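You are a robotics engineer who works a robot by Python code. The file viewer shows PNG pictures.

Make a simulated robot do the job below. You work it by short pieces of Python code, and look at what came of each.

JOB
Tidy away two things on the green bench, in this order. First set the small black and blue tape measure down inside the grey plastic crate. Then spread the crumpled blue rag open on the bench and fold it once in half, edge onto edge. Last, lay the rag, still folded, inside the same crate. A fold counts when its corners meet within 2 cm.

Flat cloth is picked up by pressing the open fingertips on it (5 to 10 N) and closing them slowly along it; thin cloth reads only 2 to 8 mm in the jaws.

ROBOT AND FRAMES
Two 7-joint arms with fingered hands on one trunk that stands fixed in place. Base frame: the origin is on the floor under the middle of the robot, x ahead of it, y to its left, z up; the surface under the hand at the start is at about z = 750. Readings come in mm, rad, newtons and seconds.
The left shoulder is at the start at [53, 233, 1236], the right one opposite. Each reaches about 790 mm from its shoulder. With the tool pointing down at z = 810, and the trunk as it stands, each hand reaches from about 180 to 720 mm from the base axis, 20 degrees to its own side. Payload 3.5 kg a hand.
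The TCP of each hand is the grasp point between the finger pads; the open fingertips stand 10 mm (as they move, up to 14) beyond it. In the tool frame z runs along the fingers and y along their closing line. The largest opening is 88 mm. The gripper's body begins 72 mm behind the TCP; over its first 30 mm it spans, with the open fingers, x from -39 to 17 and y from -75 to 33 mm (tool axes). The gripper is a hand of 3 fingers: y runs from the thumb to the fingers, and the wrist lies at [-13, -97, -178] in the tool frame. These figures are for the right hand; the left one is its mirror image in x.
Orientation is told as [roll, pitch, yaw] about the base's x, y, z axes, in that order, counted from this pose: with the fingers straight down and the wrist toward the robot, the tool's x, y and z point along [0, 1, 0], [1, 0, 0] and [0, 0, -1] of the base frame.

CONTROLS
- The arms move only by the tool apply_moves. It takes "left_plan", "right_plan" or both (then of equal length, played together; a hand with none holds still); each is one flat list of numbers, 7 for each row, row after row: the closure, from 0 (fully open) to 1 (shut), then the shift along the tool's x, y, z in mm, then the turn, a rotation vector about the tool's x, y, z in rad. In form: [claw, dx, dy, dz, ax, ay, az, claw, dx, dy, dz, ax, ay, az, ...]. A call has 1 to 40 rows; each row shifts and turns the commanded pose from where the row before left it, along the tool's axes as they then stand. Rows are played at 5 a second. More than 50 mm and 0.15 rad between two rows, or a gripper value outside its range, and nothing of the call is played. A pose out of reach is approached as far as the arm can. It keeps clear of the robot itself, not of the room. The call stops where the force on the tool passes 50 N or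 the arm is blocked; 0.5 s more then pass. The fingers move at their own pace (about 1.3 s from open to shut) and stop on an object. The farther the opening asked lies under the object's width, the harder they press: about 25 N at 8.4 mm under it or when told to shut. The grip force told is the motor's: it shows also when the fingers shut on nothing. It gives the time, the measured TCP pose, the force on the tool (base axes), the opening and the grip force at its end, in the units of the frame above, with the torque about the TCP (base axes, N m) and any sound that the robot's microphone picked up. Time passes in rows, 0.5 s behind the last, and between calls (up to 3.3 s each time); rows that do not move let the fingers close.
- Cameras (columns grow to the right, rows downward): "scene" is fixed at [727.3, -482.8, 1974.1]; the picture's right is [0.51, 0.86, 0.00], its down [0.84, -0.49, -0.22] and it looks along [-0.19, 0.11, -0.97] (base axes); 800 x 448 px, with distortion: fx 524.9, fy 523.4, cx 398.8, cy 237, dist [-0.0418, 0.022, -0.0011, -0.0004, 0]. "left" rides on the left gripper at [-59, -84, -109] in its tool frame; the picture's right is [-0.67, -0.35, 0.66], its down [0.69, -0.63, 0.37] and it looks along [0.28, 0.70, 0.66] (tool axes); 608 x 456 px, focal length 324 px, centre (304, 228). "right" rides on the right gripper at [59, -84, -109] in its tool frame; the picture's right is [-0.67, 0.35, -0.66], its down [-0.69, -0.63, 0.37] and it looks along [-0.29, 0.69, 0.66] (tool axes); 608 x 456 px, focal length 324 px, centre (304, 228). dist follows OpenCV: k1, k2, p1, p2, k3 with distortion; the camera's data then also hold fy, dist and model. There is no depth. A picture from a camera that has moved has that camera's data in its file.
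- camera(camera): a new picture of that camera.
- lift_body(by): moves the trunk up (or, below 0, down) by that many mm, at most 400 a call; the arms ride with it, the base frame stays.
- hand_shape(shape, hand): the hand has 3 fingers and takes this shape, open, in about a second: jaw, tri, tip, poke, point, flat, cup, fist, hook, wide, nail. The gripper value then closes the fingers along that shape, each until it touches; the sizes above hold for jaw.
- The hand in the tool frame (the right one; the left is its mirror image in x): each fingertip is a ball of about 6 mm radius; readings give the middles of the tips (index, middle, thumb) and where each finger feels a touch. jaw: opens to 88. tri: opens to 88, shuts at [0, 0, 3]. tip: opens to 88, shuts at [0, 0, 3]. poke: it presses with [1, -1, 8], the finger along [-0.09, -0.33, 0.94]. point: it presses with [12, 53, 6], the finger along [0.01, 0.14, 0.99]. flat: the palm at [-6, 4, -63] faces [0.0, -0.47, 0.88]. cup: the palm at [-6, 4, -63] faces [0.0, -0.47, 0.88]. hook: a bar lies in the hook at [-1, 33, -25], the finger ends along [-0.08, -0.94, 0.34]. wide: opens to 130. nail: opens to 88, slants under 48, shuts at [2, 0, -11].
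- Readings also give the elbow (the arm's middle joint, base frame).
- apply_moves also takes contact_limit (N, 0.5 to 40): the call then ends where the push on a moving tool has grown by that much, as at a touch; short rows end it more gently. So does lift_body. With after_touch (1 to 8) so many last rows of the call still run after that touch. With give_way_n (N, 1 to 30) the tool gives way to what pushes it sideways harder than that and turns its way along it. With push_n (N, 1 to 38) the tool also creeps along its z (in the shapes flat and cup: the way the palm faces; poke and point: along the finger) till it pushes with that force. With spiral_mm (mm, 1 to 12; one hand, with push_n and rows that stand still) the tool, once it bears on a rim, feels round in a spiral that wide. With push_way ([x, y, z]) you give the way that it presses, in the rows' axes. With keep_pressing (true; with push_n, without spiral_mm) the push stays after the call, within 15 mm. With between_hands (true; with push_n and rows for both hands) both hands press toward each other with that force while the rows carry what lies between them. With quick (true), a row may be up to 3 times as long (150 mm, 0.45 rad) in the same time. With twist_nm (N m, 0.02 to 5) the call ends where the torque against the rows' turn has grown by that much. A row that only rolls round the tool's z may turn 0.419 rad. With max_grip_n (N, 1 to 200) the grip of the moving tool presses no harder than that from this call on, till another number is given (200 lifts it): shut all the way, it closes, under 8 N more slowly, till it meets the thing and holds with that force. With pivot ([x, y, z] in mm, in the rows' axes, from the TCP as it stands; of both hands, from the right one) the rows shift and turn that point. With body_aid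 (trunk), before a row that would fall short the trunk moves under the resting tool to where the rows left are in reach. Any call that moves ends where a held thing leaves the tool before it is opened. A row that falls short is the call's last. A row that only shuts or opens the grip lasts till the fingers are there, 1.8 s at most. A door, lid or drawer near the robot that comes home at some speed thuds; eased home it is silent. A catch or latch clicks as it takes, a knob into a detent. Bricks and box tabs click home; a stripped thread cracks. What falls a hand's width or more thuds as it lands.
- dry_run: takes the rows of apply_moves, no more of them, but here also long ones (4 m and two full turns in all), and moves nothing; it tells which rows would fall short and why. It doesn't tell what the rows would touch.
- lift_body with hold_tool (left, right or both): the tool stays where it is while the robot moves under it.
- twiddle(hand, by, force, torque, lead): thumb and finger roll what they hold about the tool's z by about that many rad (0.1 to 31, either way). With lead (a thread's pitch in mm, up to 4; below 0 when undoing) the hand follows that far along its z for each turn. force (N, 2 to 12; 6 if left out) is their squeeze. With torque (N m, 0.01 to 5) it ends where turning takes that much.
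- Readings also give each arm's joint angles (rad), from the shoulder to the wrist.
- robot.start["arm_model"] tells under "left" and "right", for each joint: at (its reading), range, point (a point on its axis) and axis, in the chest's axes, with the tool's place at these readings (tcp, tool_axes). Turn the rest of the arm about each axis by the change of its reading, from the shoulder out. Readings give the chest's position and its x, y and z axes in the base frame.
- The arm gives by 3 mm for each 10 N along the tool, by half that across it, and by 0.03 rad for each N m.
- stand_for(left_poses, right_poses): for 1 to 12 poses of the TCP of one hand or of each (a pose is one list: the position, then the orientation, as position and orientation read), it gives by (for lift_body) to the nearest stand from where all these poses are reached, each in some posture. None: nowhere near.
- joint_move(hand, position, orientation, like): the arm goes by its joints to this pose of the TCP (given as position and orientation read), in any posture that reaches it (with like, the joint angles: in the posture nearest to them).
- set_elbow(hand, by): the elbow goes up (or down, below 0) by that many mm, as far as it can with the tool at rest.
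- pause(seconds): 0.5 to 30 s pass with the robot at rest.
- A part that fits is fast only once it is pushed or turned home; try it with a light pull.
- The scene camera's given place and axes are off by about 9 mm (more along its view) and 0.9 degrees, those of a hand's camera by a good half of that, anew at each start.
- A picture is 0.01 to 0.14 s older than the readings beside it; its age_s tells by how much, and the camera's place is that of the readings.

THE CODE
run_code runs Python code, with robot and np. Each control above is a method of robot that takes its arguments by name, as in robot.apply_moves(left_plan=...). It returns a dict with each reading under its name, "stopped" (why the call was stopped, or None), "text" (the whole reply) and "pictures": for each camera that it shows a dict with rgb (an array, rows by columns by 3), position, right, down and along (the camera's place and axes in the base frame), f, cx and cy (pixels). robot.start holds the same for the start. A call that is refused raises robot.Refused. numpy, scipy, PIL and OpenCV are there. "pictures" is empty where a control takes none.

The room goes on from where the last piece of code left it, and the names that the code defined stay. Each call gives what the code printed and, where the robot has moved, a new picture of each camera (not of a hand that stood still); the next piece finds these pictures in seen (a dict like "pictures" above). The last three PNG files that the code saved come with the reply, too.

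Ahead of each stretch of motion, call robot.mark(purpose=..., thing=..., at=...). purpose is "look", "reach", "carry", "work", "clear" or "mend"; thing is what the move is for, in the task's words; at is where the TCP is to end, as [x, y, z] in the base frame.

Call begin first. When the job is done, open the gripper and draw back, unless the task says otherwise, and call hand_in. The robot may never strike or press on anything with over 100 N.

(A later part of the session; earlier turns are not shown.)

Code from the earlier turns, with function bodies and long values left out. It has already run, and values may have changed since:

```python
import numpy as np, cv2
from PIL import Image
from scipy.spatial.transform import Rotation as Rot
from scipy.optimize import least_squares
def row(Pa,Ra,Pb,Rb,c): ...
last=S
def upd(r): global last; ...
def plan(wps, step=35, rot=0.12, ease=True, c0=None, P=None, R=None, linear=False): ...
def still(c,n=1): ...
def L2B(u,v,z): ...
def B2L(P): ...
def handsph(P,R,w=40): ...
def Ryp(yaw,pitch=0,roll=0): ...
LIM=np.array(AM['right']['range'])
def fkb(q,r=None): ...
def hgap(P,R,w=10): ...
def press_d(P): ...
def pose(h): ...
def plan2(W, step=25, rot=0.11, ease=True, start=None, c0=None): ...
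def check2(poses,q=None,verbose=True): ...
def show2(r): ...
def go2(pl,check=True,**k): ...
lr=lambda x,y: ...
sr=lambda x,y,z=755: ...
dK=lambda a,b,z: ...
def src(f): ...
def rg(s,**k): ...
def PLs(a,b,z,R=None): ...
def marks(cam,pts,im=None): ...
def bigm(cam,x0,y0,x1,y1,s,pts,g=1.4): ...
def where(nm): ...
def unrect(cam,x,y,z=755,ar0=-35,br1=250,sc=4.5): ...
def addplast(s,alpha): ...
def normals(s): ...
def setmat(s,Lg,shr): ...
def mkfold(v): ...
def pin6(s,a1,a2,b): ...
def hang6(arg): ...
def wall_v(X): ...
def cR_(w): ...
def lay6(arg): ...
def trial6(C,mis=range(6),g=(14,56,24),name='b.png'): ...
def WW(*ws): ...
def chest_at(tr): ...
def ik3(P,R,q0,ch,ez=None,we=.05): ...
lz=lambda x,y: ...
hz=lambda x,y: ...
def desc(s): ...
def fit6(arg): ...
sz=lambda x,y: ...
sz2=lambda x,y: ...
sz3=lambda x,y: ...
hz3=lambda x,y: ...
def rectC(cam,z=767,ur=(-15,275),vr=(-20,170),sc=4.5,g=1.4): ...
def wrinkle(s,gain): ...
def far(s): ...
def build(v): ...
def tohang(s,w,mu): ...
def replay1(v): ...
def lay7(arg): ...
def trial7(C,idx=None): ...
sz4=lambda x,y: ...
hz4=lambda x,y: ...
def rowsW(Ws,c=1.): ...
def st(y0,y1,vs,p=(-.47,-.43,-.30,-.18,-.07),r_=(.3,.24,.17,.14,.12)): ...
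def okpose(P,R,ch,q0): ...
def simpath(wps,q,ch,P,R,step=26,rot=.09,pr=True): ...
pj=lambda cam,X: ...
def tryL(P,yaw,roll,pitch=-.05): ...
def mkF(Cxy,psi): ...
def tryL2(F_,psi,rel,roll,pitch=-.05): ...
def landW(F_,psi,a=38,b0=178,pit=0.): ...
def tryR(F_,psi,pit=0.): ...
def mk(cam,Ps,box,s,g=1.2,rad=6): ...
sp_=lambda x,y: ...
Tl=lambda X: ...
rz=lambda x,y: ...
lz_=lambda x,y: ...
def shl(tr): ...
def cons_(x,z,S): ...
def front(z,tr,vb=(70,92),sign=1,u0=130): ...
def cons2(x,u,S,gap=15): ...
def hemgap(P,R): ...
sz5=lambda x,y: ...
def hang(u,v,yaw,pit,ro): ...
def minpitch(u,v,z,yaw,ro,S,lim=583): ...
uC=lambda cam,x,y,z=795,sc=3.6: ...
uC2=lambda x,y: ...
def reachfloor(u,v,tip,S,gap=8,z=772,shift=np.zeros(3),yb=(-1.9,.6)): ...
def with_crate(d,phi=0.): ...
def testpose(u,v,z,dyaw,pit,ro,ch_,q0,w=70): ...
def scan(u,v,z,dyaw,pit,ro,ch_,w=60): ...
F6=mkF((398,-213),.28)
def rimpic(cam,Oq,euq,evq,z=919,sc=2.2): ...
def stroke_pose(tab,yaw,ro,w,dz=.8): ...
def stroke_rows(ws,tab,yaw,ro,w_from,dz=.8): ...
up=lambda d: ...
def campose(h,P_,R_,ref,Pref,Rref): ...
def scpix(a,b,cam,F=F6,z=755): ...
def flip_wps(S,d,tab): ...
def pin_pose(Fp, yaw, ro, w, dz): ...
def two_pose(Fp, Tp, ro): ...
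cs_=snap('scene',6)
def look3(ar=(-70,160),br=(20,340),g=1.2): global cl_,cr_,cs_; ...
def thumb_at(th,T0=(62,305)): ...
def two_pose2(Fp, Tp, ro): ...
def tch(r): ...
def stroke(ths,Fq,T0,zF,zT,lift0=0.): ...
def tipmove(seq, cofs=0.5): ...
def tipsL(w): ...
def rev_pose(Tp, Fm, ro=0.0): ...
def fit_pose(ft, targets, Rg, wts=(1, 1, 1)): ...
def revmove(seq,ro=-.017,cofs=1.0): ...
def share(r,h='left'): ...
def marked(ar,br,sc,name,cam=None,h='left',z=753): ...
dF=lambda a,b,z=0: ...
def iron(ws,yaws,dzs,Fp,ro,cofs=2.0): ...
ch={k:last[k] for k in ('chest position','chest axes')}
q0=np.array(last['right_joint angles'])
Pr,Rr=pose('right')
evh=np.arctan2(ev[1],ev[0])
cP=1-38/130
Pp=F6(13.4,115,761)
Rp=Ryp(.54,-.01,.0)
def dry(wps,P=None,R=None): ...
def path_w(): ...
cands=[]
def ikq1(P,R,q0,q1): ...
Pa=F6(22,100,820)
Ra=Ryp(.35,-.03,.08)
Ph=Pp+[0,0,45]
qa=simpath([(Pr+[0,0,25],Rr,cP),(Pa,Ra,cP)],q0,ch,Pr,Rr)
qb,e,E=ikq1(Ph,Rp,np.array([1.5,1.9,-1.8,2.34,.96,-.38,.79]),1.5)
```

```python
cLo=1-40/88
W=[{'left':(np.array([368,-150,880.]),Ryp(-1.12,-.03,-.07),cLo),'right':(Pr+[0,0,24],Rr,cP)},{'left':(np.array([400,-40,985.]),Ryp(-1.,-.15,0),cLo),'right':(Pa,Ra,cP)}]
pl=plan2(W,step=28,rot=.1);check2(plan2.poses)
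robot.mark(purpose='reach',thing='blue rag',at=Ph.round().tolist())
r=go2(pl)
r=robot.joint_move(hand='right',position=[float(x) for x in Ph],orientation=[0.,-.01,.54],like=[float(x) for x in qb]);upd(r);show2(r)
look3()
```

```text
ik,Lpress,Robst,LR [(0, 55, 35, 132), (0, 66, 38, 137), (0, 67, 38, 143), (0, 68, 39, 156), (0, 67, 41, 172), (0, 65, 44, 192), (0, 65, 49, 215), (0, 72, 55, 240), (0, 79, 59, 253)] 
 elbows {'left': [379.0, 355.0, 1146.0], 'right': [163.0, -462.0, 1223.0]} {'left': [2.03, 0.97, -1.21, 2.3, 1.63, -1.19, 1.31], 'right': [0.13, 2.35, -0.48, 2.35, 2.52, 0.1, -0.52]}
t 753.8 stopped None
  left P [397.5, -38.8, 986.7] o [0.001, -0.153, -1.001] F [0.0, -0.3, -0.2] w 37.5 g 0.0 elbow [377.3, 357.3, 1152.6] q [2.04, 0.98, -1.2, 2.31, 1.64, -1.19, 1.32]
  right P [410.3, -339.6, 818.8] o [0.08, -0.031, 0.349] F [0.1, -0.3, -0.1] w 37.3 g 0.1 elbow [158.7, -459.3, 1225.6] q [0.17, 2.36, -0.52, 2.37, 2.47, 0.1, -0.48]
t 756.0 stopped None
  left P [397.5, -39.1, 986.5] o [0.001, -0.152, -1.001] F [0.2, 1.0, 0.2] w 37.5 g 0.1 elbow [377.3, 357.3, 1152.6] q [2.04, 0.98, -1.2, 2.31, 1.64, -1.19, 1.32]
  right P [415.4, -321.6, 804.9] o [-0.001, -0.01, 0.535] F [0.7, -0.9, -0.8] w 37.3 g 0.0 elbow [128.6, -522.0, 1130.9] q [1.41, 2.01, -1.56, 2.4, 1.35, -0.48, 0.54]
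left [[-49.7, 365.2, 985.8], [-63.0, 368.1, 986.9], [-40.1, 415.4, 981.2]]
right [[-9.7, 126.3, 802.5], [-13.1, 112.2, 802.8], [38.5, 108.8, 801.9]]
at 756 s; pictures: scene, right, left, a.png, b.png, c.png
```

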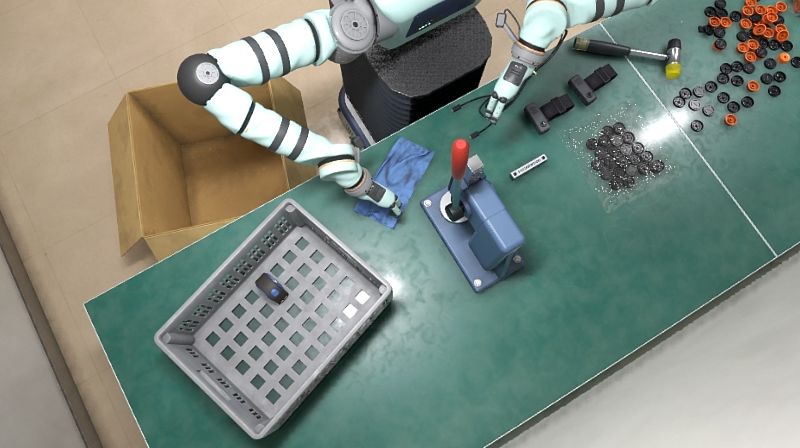

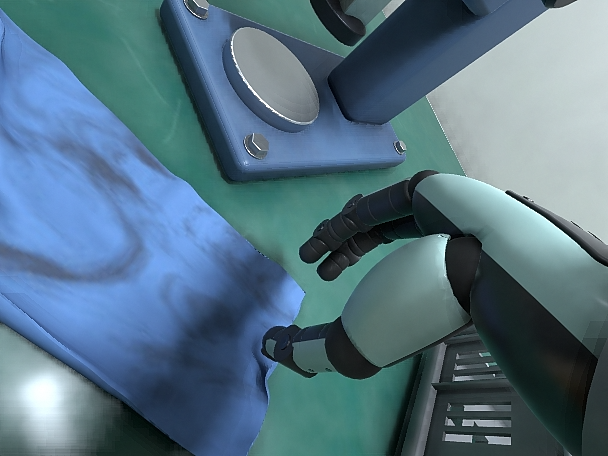

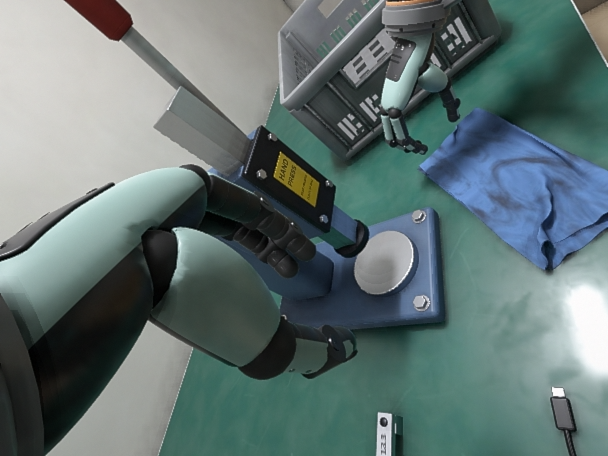

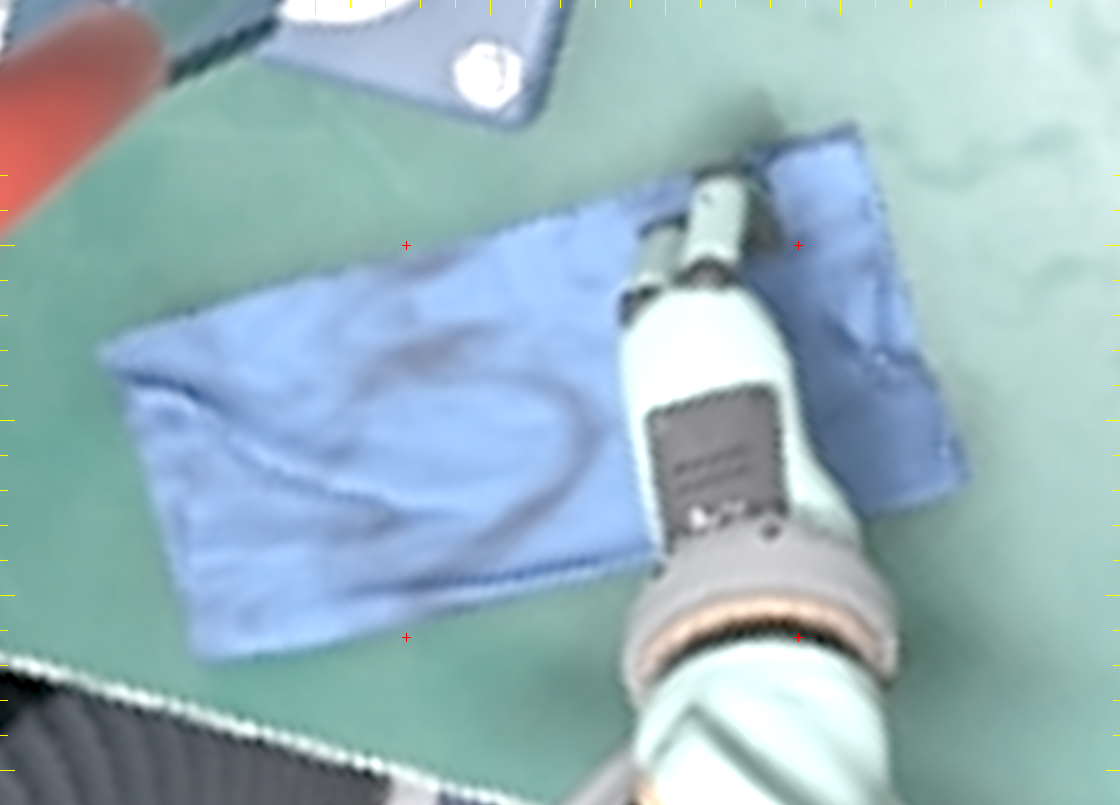

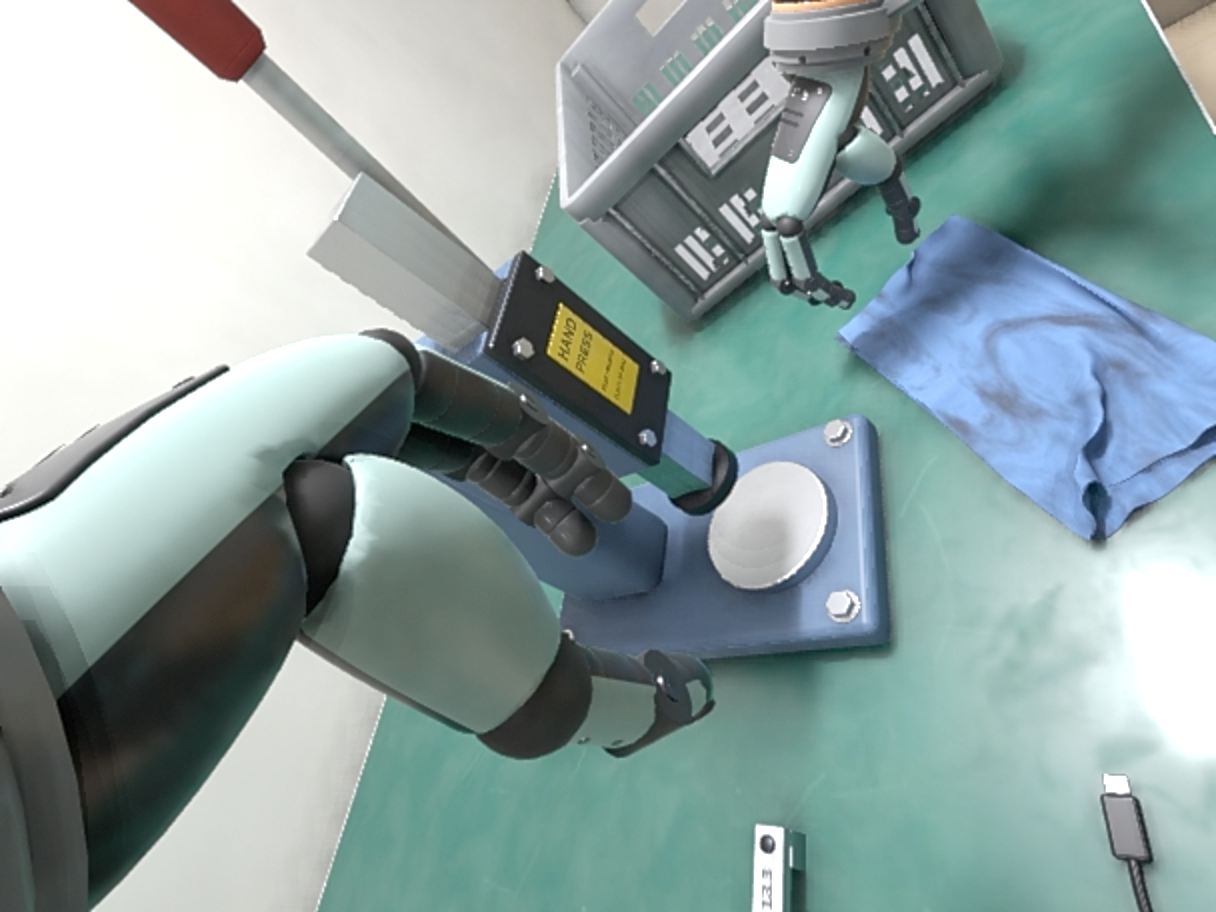

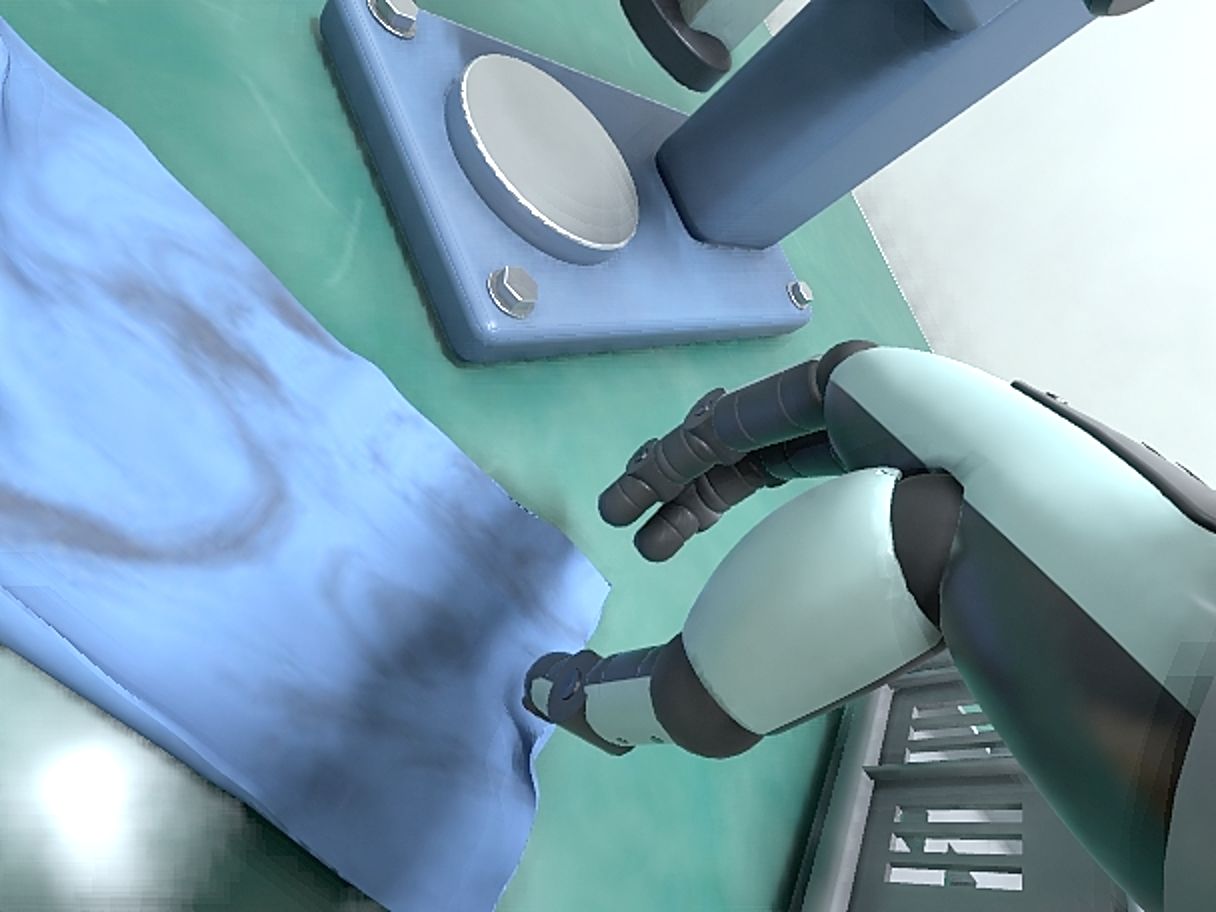

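```python
look3()
print(pose('right')); print(pose('left'))
for f in [plan,dry,path_w,share,tch,look3,hgap,go2,plan2,still,row,rectC,rimpic,with_crate]:
    try: print(src(f))
    except Exception as e: print(f,e)
```

```text
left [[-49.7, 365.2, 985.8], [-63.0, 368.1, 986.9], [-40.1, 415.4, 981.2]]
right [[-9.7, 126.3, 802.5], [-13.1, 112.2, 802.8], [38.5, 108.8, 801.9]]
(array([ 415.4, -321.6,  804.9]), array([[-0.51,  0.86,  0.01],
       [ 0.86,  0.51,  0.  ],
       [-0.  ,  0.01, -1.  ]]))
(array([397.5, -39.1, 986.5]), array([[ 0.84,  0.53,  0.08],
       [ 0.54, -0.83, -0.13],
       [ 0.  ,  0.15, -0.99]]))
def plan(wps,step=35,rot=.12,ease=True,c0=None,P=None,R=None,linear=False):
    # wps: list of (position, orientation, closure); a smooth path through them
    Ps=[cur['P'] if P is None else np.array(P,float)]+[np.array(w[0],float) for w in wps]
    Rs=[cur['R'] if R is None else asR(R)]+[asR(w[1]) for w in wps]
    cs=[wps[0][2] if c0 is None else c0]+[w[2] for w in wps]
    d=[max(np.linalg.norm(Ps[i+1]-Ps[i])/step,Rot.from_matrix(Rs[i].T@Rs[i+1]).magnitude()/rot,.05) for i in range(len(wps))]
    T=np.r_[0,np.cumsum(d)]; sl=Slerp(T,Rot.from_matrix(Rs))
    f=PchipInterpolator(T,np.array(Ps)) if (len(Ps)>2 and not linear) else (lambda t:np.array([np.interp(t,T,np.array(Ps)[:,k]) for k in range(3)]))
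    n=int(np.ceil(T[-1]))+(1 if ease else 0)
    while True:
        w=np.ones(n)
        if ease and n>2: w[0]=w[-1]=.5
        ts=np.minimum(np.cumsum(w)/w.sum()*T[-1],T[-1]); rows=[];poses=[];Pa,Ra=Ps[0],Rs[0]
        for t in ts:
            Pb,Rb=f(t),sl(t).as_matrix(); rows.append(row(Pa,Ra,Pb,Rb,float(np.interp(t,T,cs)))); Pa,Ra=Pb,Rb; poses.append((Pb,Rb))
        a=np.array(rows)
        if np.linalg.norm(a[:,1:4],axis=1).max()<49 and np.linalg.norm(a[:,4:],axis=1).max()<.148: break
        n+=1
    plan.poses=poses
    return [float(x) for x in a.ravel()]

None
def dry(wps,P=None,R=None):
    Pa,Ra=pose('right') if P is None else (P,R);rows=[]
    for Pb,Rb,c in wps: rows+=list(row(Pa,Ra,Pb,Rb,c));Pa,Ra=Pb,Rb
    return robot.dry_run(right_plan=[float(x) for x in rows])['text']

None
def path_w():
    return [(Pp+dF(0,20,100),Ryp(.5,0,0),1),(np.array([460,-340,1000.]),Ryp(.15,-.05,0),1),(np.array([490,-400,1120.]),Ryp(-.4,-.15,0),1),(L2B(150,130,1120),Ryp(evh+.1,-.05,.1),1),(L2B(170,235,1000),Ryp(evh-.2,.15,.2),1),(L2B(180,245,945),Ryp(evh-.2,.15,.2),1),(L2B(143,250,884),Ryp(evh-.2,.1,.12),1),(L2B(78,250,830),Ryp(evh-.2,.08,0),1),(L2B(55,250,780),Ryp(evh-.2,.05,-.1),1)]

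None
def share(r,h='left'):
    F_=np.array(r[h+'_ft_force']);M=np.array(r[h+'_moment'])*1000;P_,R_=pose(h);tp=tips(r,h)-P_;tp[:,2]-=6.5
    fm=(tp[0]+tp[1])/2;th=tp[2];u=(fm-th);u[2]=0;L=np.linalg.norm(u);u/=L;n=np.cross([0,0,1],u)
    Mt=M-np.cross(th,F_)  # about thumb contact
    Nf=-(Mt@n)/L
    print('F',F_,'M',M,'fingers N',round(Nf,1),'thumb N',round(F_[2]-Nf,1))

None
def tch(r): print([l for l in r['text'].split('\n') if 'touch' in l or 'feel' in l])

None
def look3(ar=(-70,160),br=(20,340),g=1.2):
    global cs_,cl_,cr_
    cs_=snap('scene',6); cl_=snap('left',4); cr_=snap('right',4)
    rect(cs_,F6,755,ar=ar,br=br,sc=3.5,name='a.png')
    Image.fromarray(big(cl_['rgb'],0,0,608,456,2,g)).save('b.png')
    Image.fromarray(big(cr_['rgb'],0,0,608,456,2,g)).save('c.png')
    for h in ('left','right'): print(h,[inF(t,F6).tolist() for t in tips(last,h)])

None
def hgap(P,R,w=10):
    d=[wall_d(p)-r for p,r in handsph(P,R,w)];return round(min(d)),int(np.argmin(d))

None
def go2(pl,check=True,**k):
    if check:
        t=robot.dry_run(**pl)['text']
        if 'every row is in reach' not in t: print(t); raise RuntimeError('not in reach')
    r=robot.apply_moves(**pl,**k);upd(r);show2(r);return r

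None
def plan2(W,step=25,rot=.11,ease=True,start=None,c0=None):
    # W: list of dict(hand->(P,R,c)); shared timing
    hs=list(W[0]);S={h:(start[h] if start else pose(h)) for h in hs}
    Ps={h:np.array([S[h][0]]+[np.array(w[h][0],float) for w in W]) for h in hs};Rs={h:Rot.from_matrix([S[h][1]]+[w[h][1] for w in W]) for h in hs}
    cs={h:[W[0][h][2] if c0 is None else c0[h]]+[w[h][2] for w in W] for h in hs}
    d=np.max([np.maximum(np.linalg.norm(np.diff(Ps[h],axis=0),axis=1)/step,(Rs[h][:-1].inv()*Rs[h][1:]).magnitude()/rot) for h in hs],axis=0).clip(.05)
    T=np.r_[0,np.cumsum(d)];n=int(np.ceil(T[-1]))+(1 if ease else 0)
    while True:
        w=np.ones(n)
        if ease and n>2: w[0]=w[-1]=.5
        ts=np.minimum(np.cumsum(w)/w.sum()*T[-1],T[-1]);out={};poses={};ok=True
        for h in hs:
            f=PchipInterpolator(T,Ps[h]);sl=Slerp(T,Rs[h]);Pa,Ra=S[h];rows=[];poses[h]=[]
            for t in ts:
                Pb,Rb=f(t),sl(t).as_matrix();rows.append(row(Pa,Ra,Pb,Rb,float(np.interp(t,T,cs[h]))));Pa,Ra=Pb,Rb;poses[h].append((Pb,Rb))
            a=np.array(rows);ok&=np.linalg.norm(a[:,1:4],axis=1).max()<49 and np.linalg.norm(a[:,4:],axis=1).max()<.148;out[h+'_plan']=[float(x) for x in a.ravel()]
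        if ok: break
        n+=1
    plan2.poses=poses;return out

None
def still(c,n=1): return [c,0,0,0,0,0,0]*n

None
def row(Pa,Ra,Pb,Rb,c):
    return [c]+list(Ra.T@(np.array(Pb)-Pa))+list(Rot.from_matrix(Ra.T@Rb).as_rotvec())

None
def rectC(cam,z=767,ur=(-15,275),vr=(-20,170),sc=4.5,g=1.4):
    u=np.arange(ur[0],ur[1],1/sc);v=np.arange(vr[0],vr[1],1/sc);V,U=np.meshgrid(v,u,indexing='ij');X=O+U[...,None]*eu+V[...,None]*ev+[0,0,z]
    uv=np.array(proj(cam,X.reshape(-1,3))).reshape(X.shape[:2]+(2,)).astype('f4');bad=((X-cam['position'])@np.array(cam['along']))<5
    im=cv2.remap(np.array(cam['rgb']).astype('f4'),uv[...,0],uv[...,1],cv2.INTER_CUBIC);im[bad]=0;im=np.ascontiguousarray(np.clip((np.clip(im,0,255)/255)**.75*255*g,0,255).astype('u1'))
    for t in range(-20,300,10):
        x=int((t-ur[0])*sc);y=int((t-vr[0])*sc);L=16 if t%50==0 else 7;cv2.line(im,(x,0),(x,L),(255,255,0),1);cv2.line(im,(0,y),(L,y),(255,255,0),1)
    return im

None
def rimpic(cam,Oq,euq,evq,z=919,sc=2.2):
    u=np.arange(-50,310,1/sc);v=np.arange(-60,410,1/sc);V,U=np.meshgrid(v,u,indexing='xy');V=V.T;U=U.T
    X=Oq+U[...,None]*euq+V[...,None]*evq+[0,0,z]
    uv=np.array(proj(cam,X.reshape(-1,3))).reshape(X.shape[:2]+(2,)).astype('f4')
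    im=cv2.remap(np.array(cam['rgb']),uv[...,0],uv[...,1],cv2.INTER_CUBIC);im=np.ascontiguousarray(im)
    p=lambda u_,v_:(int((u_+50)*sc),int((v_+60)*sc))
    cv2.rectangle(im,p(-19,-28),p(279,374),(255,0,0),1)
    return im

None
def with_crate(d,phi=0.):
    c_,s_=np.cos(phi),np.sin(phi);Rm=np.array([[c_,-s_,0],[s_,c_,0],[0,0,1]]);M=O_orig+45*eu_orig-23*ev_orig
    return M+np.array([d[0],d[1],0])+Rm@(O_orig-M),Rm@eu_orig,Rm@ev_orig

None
at 756 s; pictures: a.png, b.png, c.png
```

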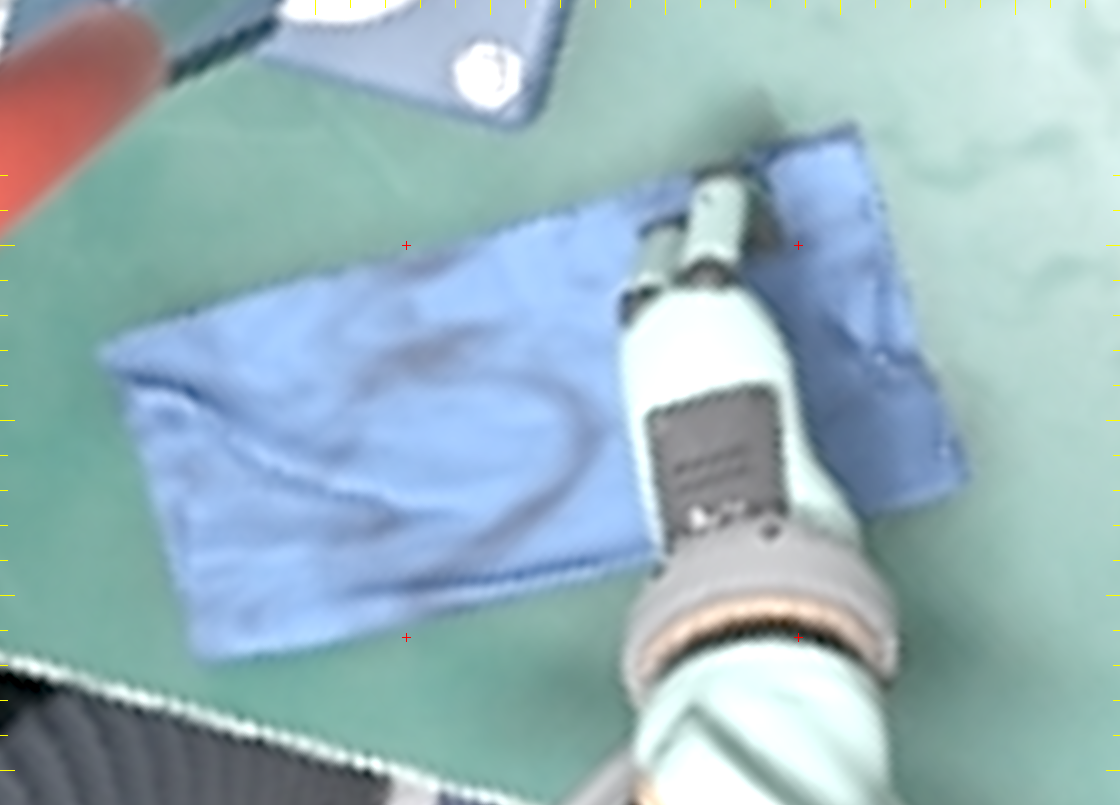

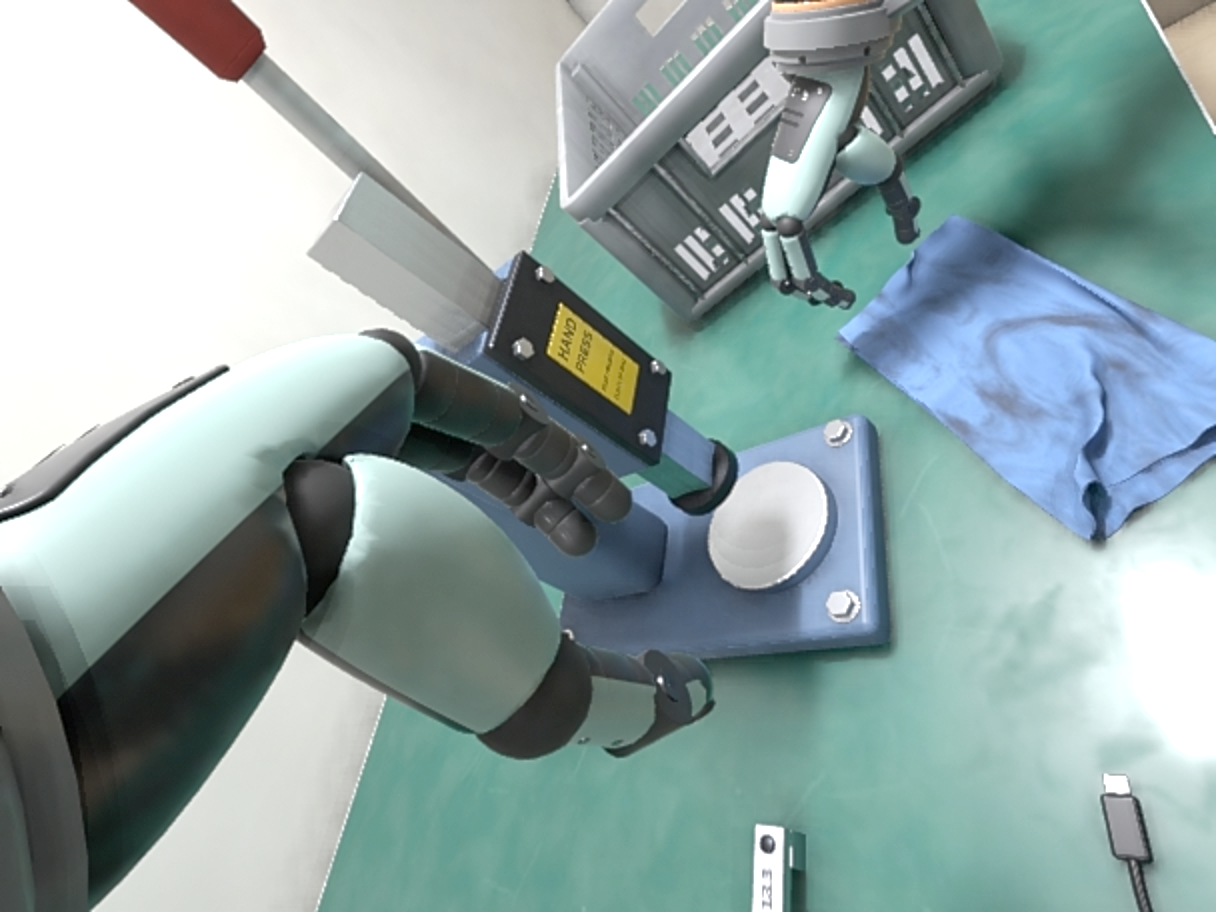

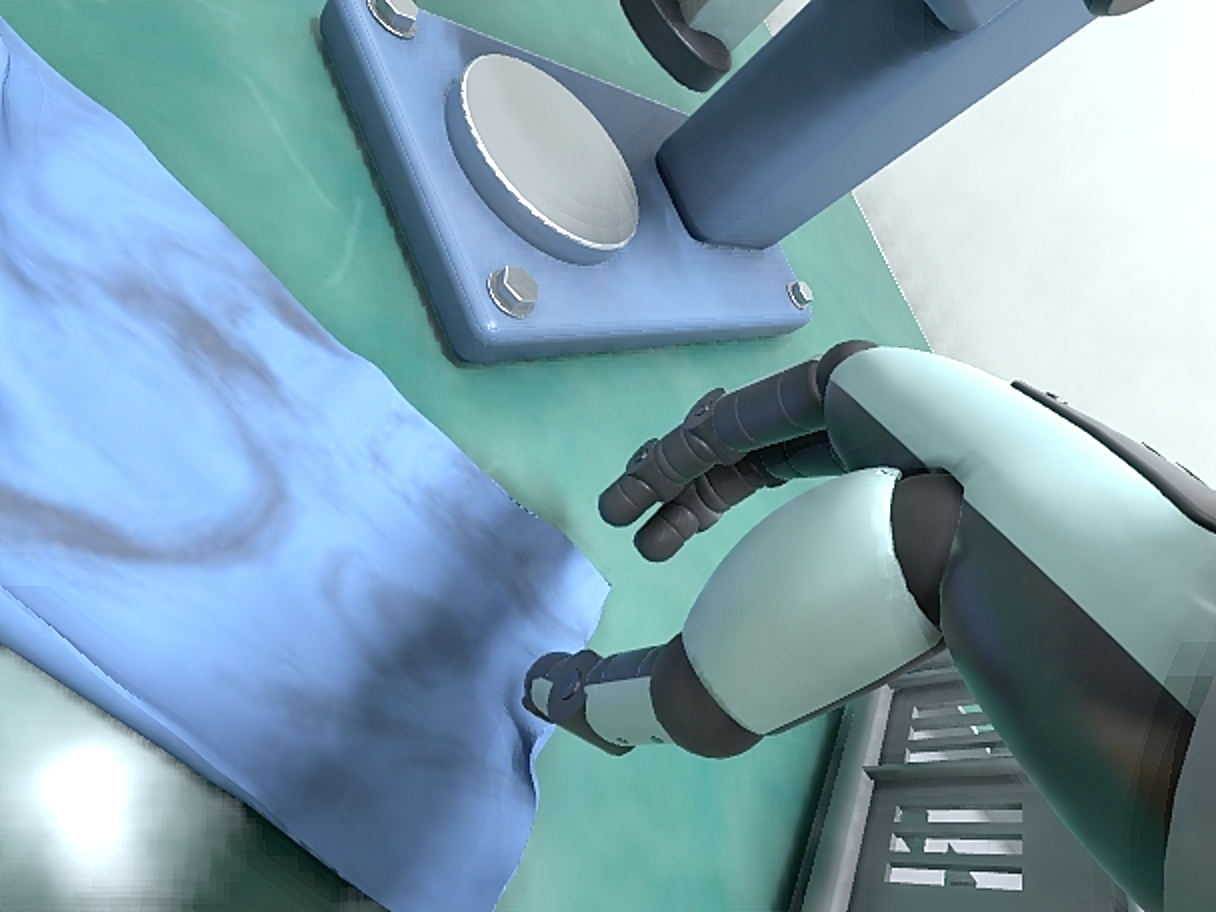

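```python
print(Pp,cP)
w=[(Pp,Rp,cP)]+path_w()
print(dry(w))
for P_,R_,c in w: print(np.round(P_),np.round(B2L(P_)),hgap(P_,R_,10))
Image.fromarray(np.array(cs_['rgb']).astype('u1')).resize((1600,896),Image.LANCZOS).save('a.png')
print(last['text'])
```

```text
[ 415.24 -321.46  761.  ] 0.7076923076923076
every row is in reach
right fingertips at the last pose, as now bent (base frame): [[490.0, -765.0, 776.0], [476.0, -766.0, 777.0], [479.0, -715.0, 779.0]]
[ 415. -321.  761.] [ 123. -169.  761.] (60, 0)
[ 410. -302.  861.] [ 124. -189.  861.] (106, 2)
[ 460. -340. 1000.] [ 160. -138. 1000.] (114, 11)
[ 490. -400. 1120.] [ 170.  -71. 1120.] (188, 11)
[ 534. -598. 1120.] [ 150.  130. 1120.] (218, 11)
[ 585. -691. 1000.] [ 170.  235. 1000.] (113, 11)
[ 598. -698.  945.] [180. 245. 945.] (81, 11)
[ 564. -714.  884.] [143. 250. 884.] (51, 13)
[ 502. -734.  830.] [ 78. 250. 830.] (39, 2)
[ 481. -741.  780.] [ 55. 250. 780.] (23, 2)
time: 756.0
left_position: [397.5, -39.1, 986.5]
left_orientation: [0.001, -0.152, -1.001]
left_ft_force: [0.2, 1.0, 0.2]
left_moment: [-0.01, 0.0, -0.01]
left_width: 37.5
left_grasp_force: 0.1
left_shape: jaw
left_fingertips: [[-5.4, 25.2, 4.6], [8.1, 26.4, 3.6], [-0.3, -25.8, 1.4]]
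left_joint angles: [2.039, 0.983, -1.201, 2.311, 1.642, -1.19, 1.316]
left_elbow: [377.3, 357.3, 1152.6]
right_position: [415.4, -321.6, 804.9]
right_orientation: [-0.001, -0.01, 0.535]
right_ft_force: [0.7, -0.9, -0.8]
right_moment: [-0.01, -0.04, 0.0]
right_width: 37.3
right_grasp_force: 0.0
right_shape: wide
right_fingertips: [[5.3, 25.1, 2.6], [-9.2, 24.9, 2.4], [0.5, -25.9, 2.7]]
right_joint angles: [1.41, 2.014, -1.559, 2.402, 1.351, -0.478, 0.538]
right_elbow: [128.6, -522.0, 1130.9]
trunk travel left (down, up): [-124.0, 330.0]
chest position: [58.4, -1.7, 1039.1]
chest axes: [[0.9584, 0.0003, -0.2853], [0.0, 1.0, 0.0011], [0.2853, -0.001, 0.9584]]
at 756 s; pictures: scene, a.png
```

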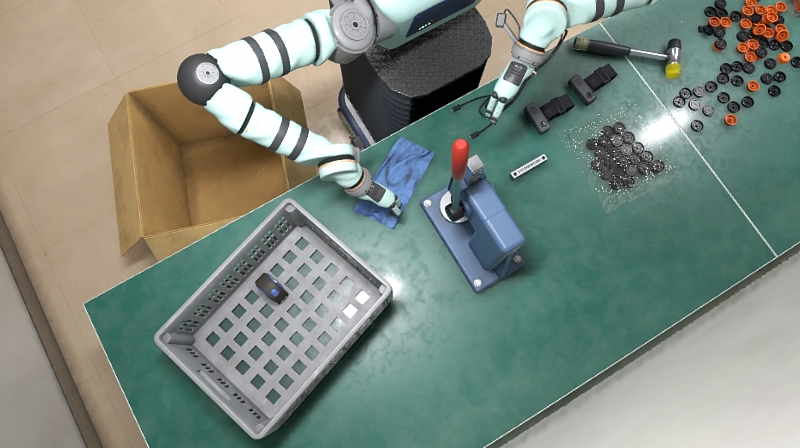

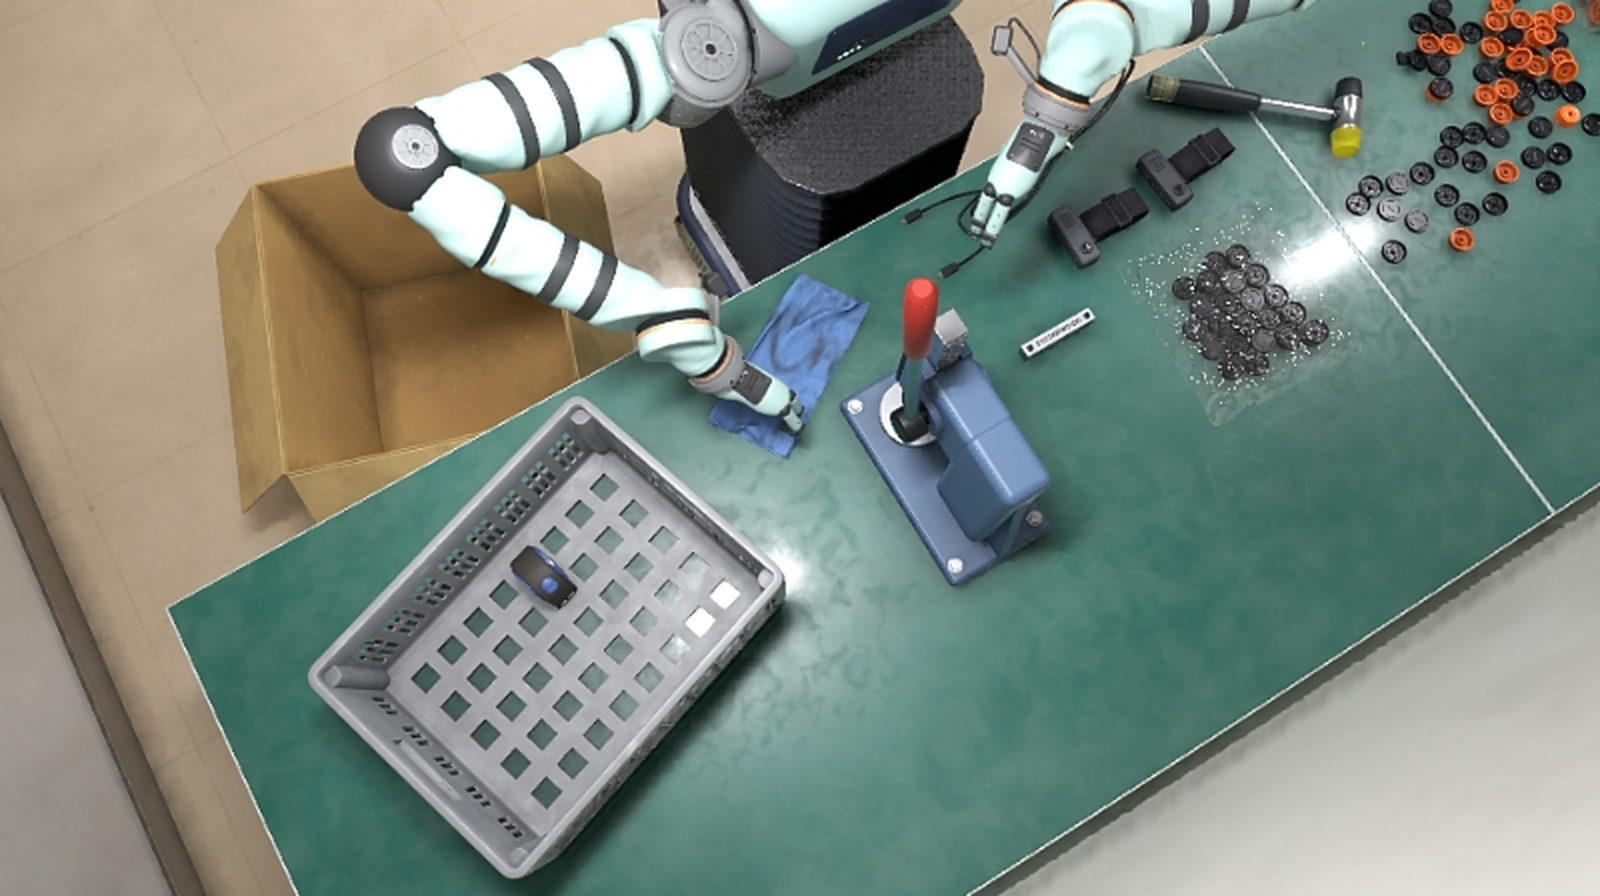

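```python
print(src(simpath));print(src(ik3));print(src(Ryp))
for u,v in [(160,235),(150,220),(130,240),(140,210)]:
  for yaw in (.3,.1,-.1,-.3):
    for pit,rol in [(0,0),(.15,0),(.15,.15),(.25,.25)]:
        R_=Ryp(yaw,pit,rol);P_=L2B(u,v,782)
        t=dry([(Pp,Rp,cP),(Pp+dF(0,20,100),Ryp(.5,0,0),1),(np.array([460,-340,1000.]),Ryp(.15,-.05,0),1),(np.array([490,-400,1120.]),Ryp(0,-.15,0),1),(L2B(170,50,1120),Ryp(yaw,0,0),1),(L2B(175,70,950),Ryp(yaw,0,0),1),(L2B(u,v-30,830),R_,1),(P_,R_,1)])
        print(u,v,yaw,pit,rol,hgap(P_,R_,40),t[:110].replace('\n',' | '))
```

```text
0.035 rad; no clear p
160 235 0.1 0.25 0.25 (37, 1) right hand would fall short: row 7, 8 (row 7: the arm is stretched; short by 45.0 mm and 0.087 rad; no clear p
160 235 -0.1 0 0 (35, 0) every row is in reach | right fingertips at the last pose, as now bent (base frame): [[603.0, -691.0, 780.0], [6
160 235 -0.1 0.15 0 (57, 13) right hand would fall short: row 8 (row 8: the arm is stretched; short by 32.0 mm and 0.0 rad; the last pose i
160 235 -0.1 0.15 0.15 (52, 0) right hand would fall short: row 7, 8 (row 7: the arm is stretched; short by 6.0 mm and 0.0 rad; no clear post
160 235 -0.1 0.25 0.25 (45, 2) right hand would fall short: row 7, 8 (row 7: the arm is stretched; short by 30.0 mm and 0.052 rad; no clear p
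160 235 -0.3 0 0 (42, 0) every row is in reach | right fingertips at the last pose, as now bent (base frame): [[603.0, -696.0, 780.0], [5
160 235 -0.3 0.15 0 (61, 13) right hand would fall short: row 8 (row 8: the arm is stretched; short by 14.0 mm and 0.0 rad; the last pose i
160 235 -0.3 0.15 0.15 (52, 0) right hand would fall short: row 8 (row 8: the arm is stretched; short by 38.0 mm and 0.0 rad; the last pose i
160 235 -0.3 0.25 0.25 (52, 5) right hand would fall short: row 7, 8 (row 7: the arm is stretched; short by 15.0 mm and 0.035 rad; no clear p
150 220 0.3 0 0 (24, 0) right hand would fall short: row 8 (row 8: joint 5 at its end (1 is at the shoulder); short by 29.0 mm and 0.0
150 220 0.3 0.15 0 (54, 0) right hand would fall short: row 8 (row 8: the arm is stretched; short by 47.0 mm and 0.0 rad; the last pose i
150 220 0.3 0.15 0.15 (51, 0) right hand would fall short: row 7, 8 (row 7: the arm is stretched; short by 24.0 mm and 0.035 rad; no clear p
150 220 0.3 0.25 0.25 (43, 1) right hand would fall short: row 7, 8 (row 7: the arm is stretched; short by 44.0 mm and 0.087 rad; no clear p
150 220 0.1 0 0 (24, 0) every row is in reach | right fingertips at the last pose, as now bent (base frame): [[588.0, -675.0, 780.0], [5
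150 220 0.1 0.15 0 (54, 0) right hand would fall short: row 8 (row 8: the arm is stretched; short by 23.0 mm and 0.0 rad; the last pose i
150 220 0.1 0.15 0.15 (46, 0) right hand would fall short: row 7, 8 (row 7: the arm is stretched; short by 5.0 mm and 0.0 rad; no clear post
150 220 0.1 0.25 0.25 (51, 1) right hand would fall short: row 7, 8 (row 7: the arm is stretched; short by 28.0 mm and 0.052 rad; no clear p
150 220 -0.1 0 0 (27, 0) every row is in reach | right fingertips at the last pose, as now bent (base frame): [[589.0, -680.0, 780.0], [5
150 220 -0.1 0.15 0 (55, 0) every row is in reach | right fingertips at the last pose, as now bent (base frame): [[588.0, -680.0, 776.0], [5
150 220 -0.1 0.15 0.15 (44, 0) right hand would fall short: row 8 (row 8: the arm is stretched; short by 34.0 mm and 0.0 rad; the last pose i
150 220 -0.1 0.25 0.25 (52, 0) right hand would fall short: row 7, 8 (row 7: the arm is stretched; short by 13.0 mm and 0.035 rad; no clear p
150 220 -0.3 0 0 (33, 0) every row is in reach | right fingertips at the last pose, as now bent (base frame): [[589.0, -685.0, 780.0], [5
150 220 -0.3 0.15 0 (59, 0) every row is in reach | right fingertips at the last pose, as now bent (base frame): [[588.0, -685.0, 776.0], [5
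150 220 -0.3 0.15 0.15 (44, 0) right hand would fall short: row 8 (row 8: the arm is stretched; short by 9.0 mm and 0.0 rad; the last pose is
150 220 -0.3 0.25 0.25 (48, 0) right hand would fall short: row 8 (row 8: the arm is stretched; short by 50.0 mm and 0.0 rad; the last pose i
130 240 0.3 0 0 (10, 0) right hand would fall short: row 8 (row 8: the arm is stretched; short by 55.0 mm and 0.0 rad; no clear postur
130 240 0.3 0.15 0 (38, 0) right hand would fall short: row 7, 8 (row 7: the arm is stretched; short by 11.0 mm and 0.0 rad; no clear pos
130 240 0.3 0.15 0.15 (35, 0) right hand would fall short: row 7, 8 (row 7: the arm is stretched; short by 40.0 mm and 0.052 rad; no clear p
130 240 0.3 0.25 0.25 (24, 1) right hand would fall short: row 7, 8 (row 7: the arm is stretched; short by 60.0 mm and 0.105 rad; no clear p
130 240 0.1 0 0 (10, 0) right hand would fall short: row 8 (row 8: joint 5 at its end (1 is at the shoulder); short by 20.0 mm and 0.0
130 240 0.1 0.15 0 (38, 0) right hand would fall short: row 8 (row 8: the arm is stretched; short by 44.0 mm and 0.0 rad; the last pose i
130 240 0.1 0.15 0.15 (30, 0) right hand would fall short: row 7, 8 (row 7: the arm is stretched; short by 19.0 mm and 0.017 rad; no clear p
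130 240 0.1 0.25 0.25 (32, 1) right hand would fall short: row 7, 8 (row 7: the arm is stretched; short by 42.0 mm and 0.07 rad; no clear po
130 240 -0.1 0 0 (12, 0) every row is in reach | right fingertips at the last pose, as now bent (base frame): [[576.0, -705.0, 780.0], [5
130 240 -0.1 0.15 0 (39, 0) right hand would fall short: row 8 (row 8: the arm is stretched; short by 22.0 mm and 0.0 rad; the last pose i
130 240 -0.1 0.15 0.15 (28, 0) right hand would fall short: row 8 (row 8: the arm is stretched; short by 56.0 mm and 0.0 rad; no clear postur
130 240 -0.1 0.25 0.25 (36, 0) right hand would fall short: row 7, 8 (row 7: the arm is stretched; short by 26.0 mm and 0.052 rad; no clear p
130 240 -0.3 0 0 (17, 0) every row is in reach | right fingertips at the last pose, as now bent (base frame): [[576.0, -710.0, 780.0], [5
130 240 -0.3 0.15 0 (42, 0) right hand would fall short: row 8 (row 8: the arm is stretched; short by 3.0 mm and 0.0 rad; the last pose is
130 240 -0.3 0.15 0.15 (28, 0) right hand would fall short: row 8 (row 8: the arm is stretched; short by 29.0 mm and 0.0 rad; the last pose i
130 240 -0.3 0.25 0.25 (32, 0) right hand would fall short: row 7, 8 (row 7: the arm is stretched; short by 10.0 mm and 0.017 rad; no clear p
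140 210 0.3 0 0 (17, 0) right hand would fall short: row 8 (row 8: the arm is stretched; short by 10.0 mm and 0.0 rad; the last pose i
140 210 0.3 0.15 0 (46, 0) right hand would fall short: row 8 (row 8: the arm is stretched; short by 24.0 mm and 0.0 rad; the last pose i
140 210 0.3 0.15 0.15 (43, 0) right hand would fall short: row 7, 8 (row 7: the arm is stretched; short by 9.0 mm and 0.017 rad; no clear po
140 210 0.3 0.25 0.25 (53, 1) right hand would fall short: row 7, 8 (row 7: the arm is stretched; short by 32.0 mm and 0.07 rad; no clear po
140 210 0.1 0 0 (16, 0) every row is in reach | right fingertips at the last pose, as now bent (base frame): [[575.0, -668.0, 780.0], [5
140 210 0.1 0.15 0 (45, 0) every row is in reach | right fingertips at the last pose, as now bent (base frame): [[574.0, -668.0, 776.0], [5
140 210 0.1 0.15 0.15 (38, 0) right hand would fall short: row 8 (row 8: the arm is stretched; short by 39.0 mm and 0.0 rad; the last pose i
140 210 0.1 0.25 0.25 (50, 0) right hand would fall short: row 7, 8 (row 7: the arm is stretched; short by 16.0 mm and 0.035 rad; no clear p
140 210 -0.1 0 0 (19, 0) every row is in reach | right fingertips at the last pose, as now bent (base frame): [[576.0, -673.0, 780.0], [5
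140 210 -0.1 0.15 0 (47, 0) every row is in reach | right fingertips at the last pose, as now bent (base frame): [[575.0, -673.0, 776.0], [5
140 210 -0.1 0.15 0.15 (35, 0) right hand would fall short: row 8 (row 8: the arm is stretched; short by 13.0 mm and 0.0 rad; the last pose i
140 210 -0.1 0.25 0.25 (44, 0) right hand would fall short: row 8 (row 8: the arm is stretched; short by 55.0 mm and 0.0 rad; the last pose i
140 210 -0.3 0 0 (25, 0) every row is in reach | right fingertips at the last pose, as now bent (base frame): [[576.0, -678.0, 780.0], [5
140 210 -0.3 0.15 0 (51, 0) every row is in reach | right fingertips at the last pose, as now bent (base frame): [[575.0, -678.0, 776.0], [5
140 210 -0.3 0.15 0.15 (36, 0) every row is in reach | right fingertips at the last pose, as now bent (base frame): [[575.0, -678.0, 777.0], [5
140 210 -0.3 0.25 0.25 (40, 0) right hand would fall short: row 8 (row 8: the arm is stretched; short by 28.0 mm and 0.0 rad; the last pose i
at 756 s; pictures: scene
```

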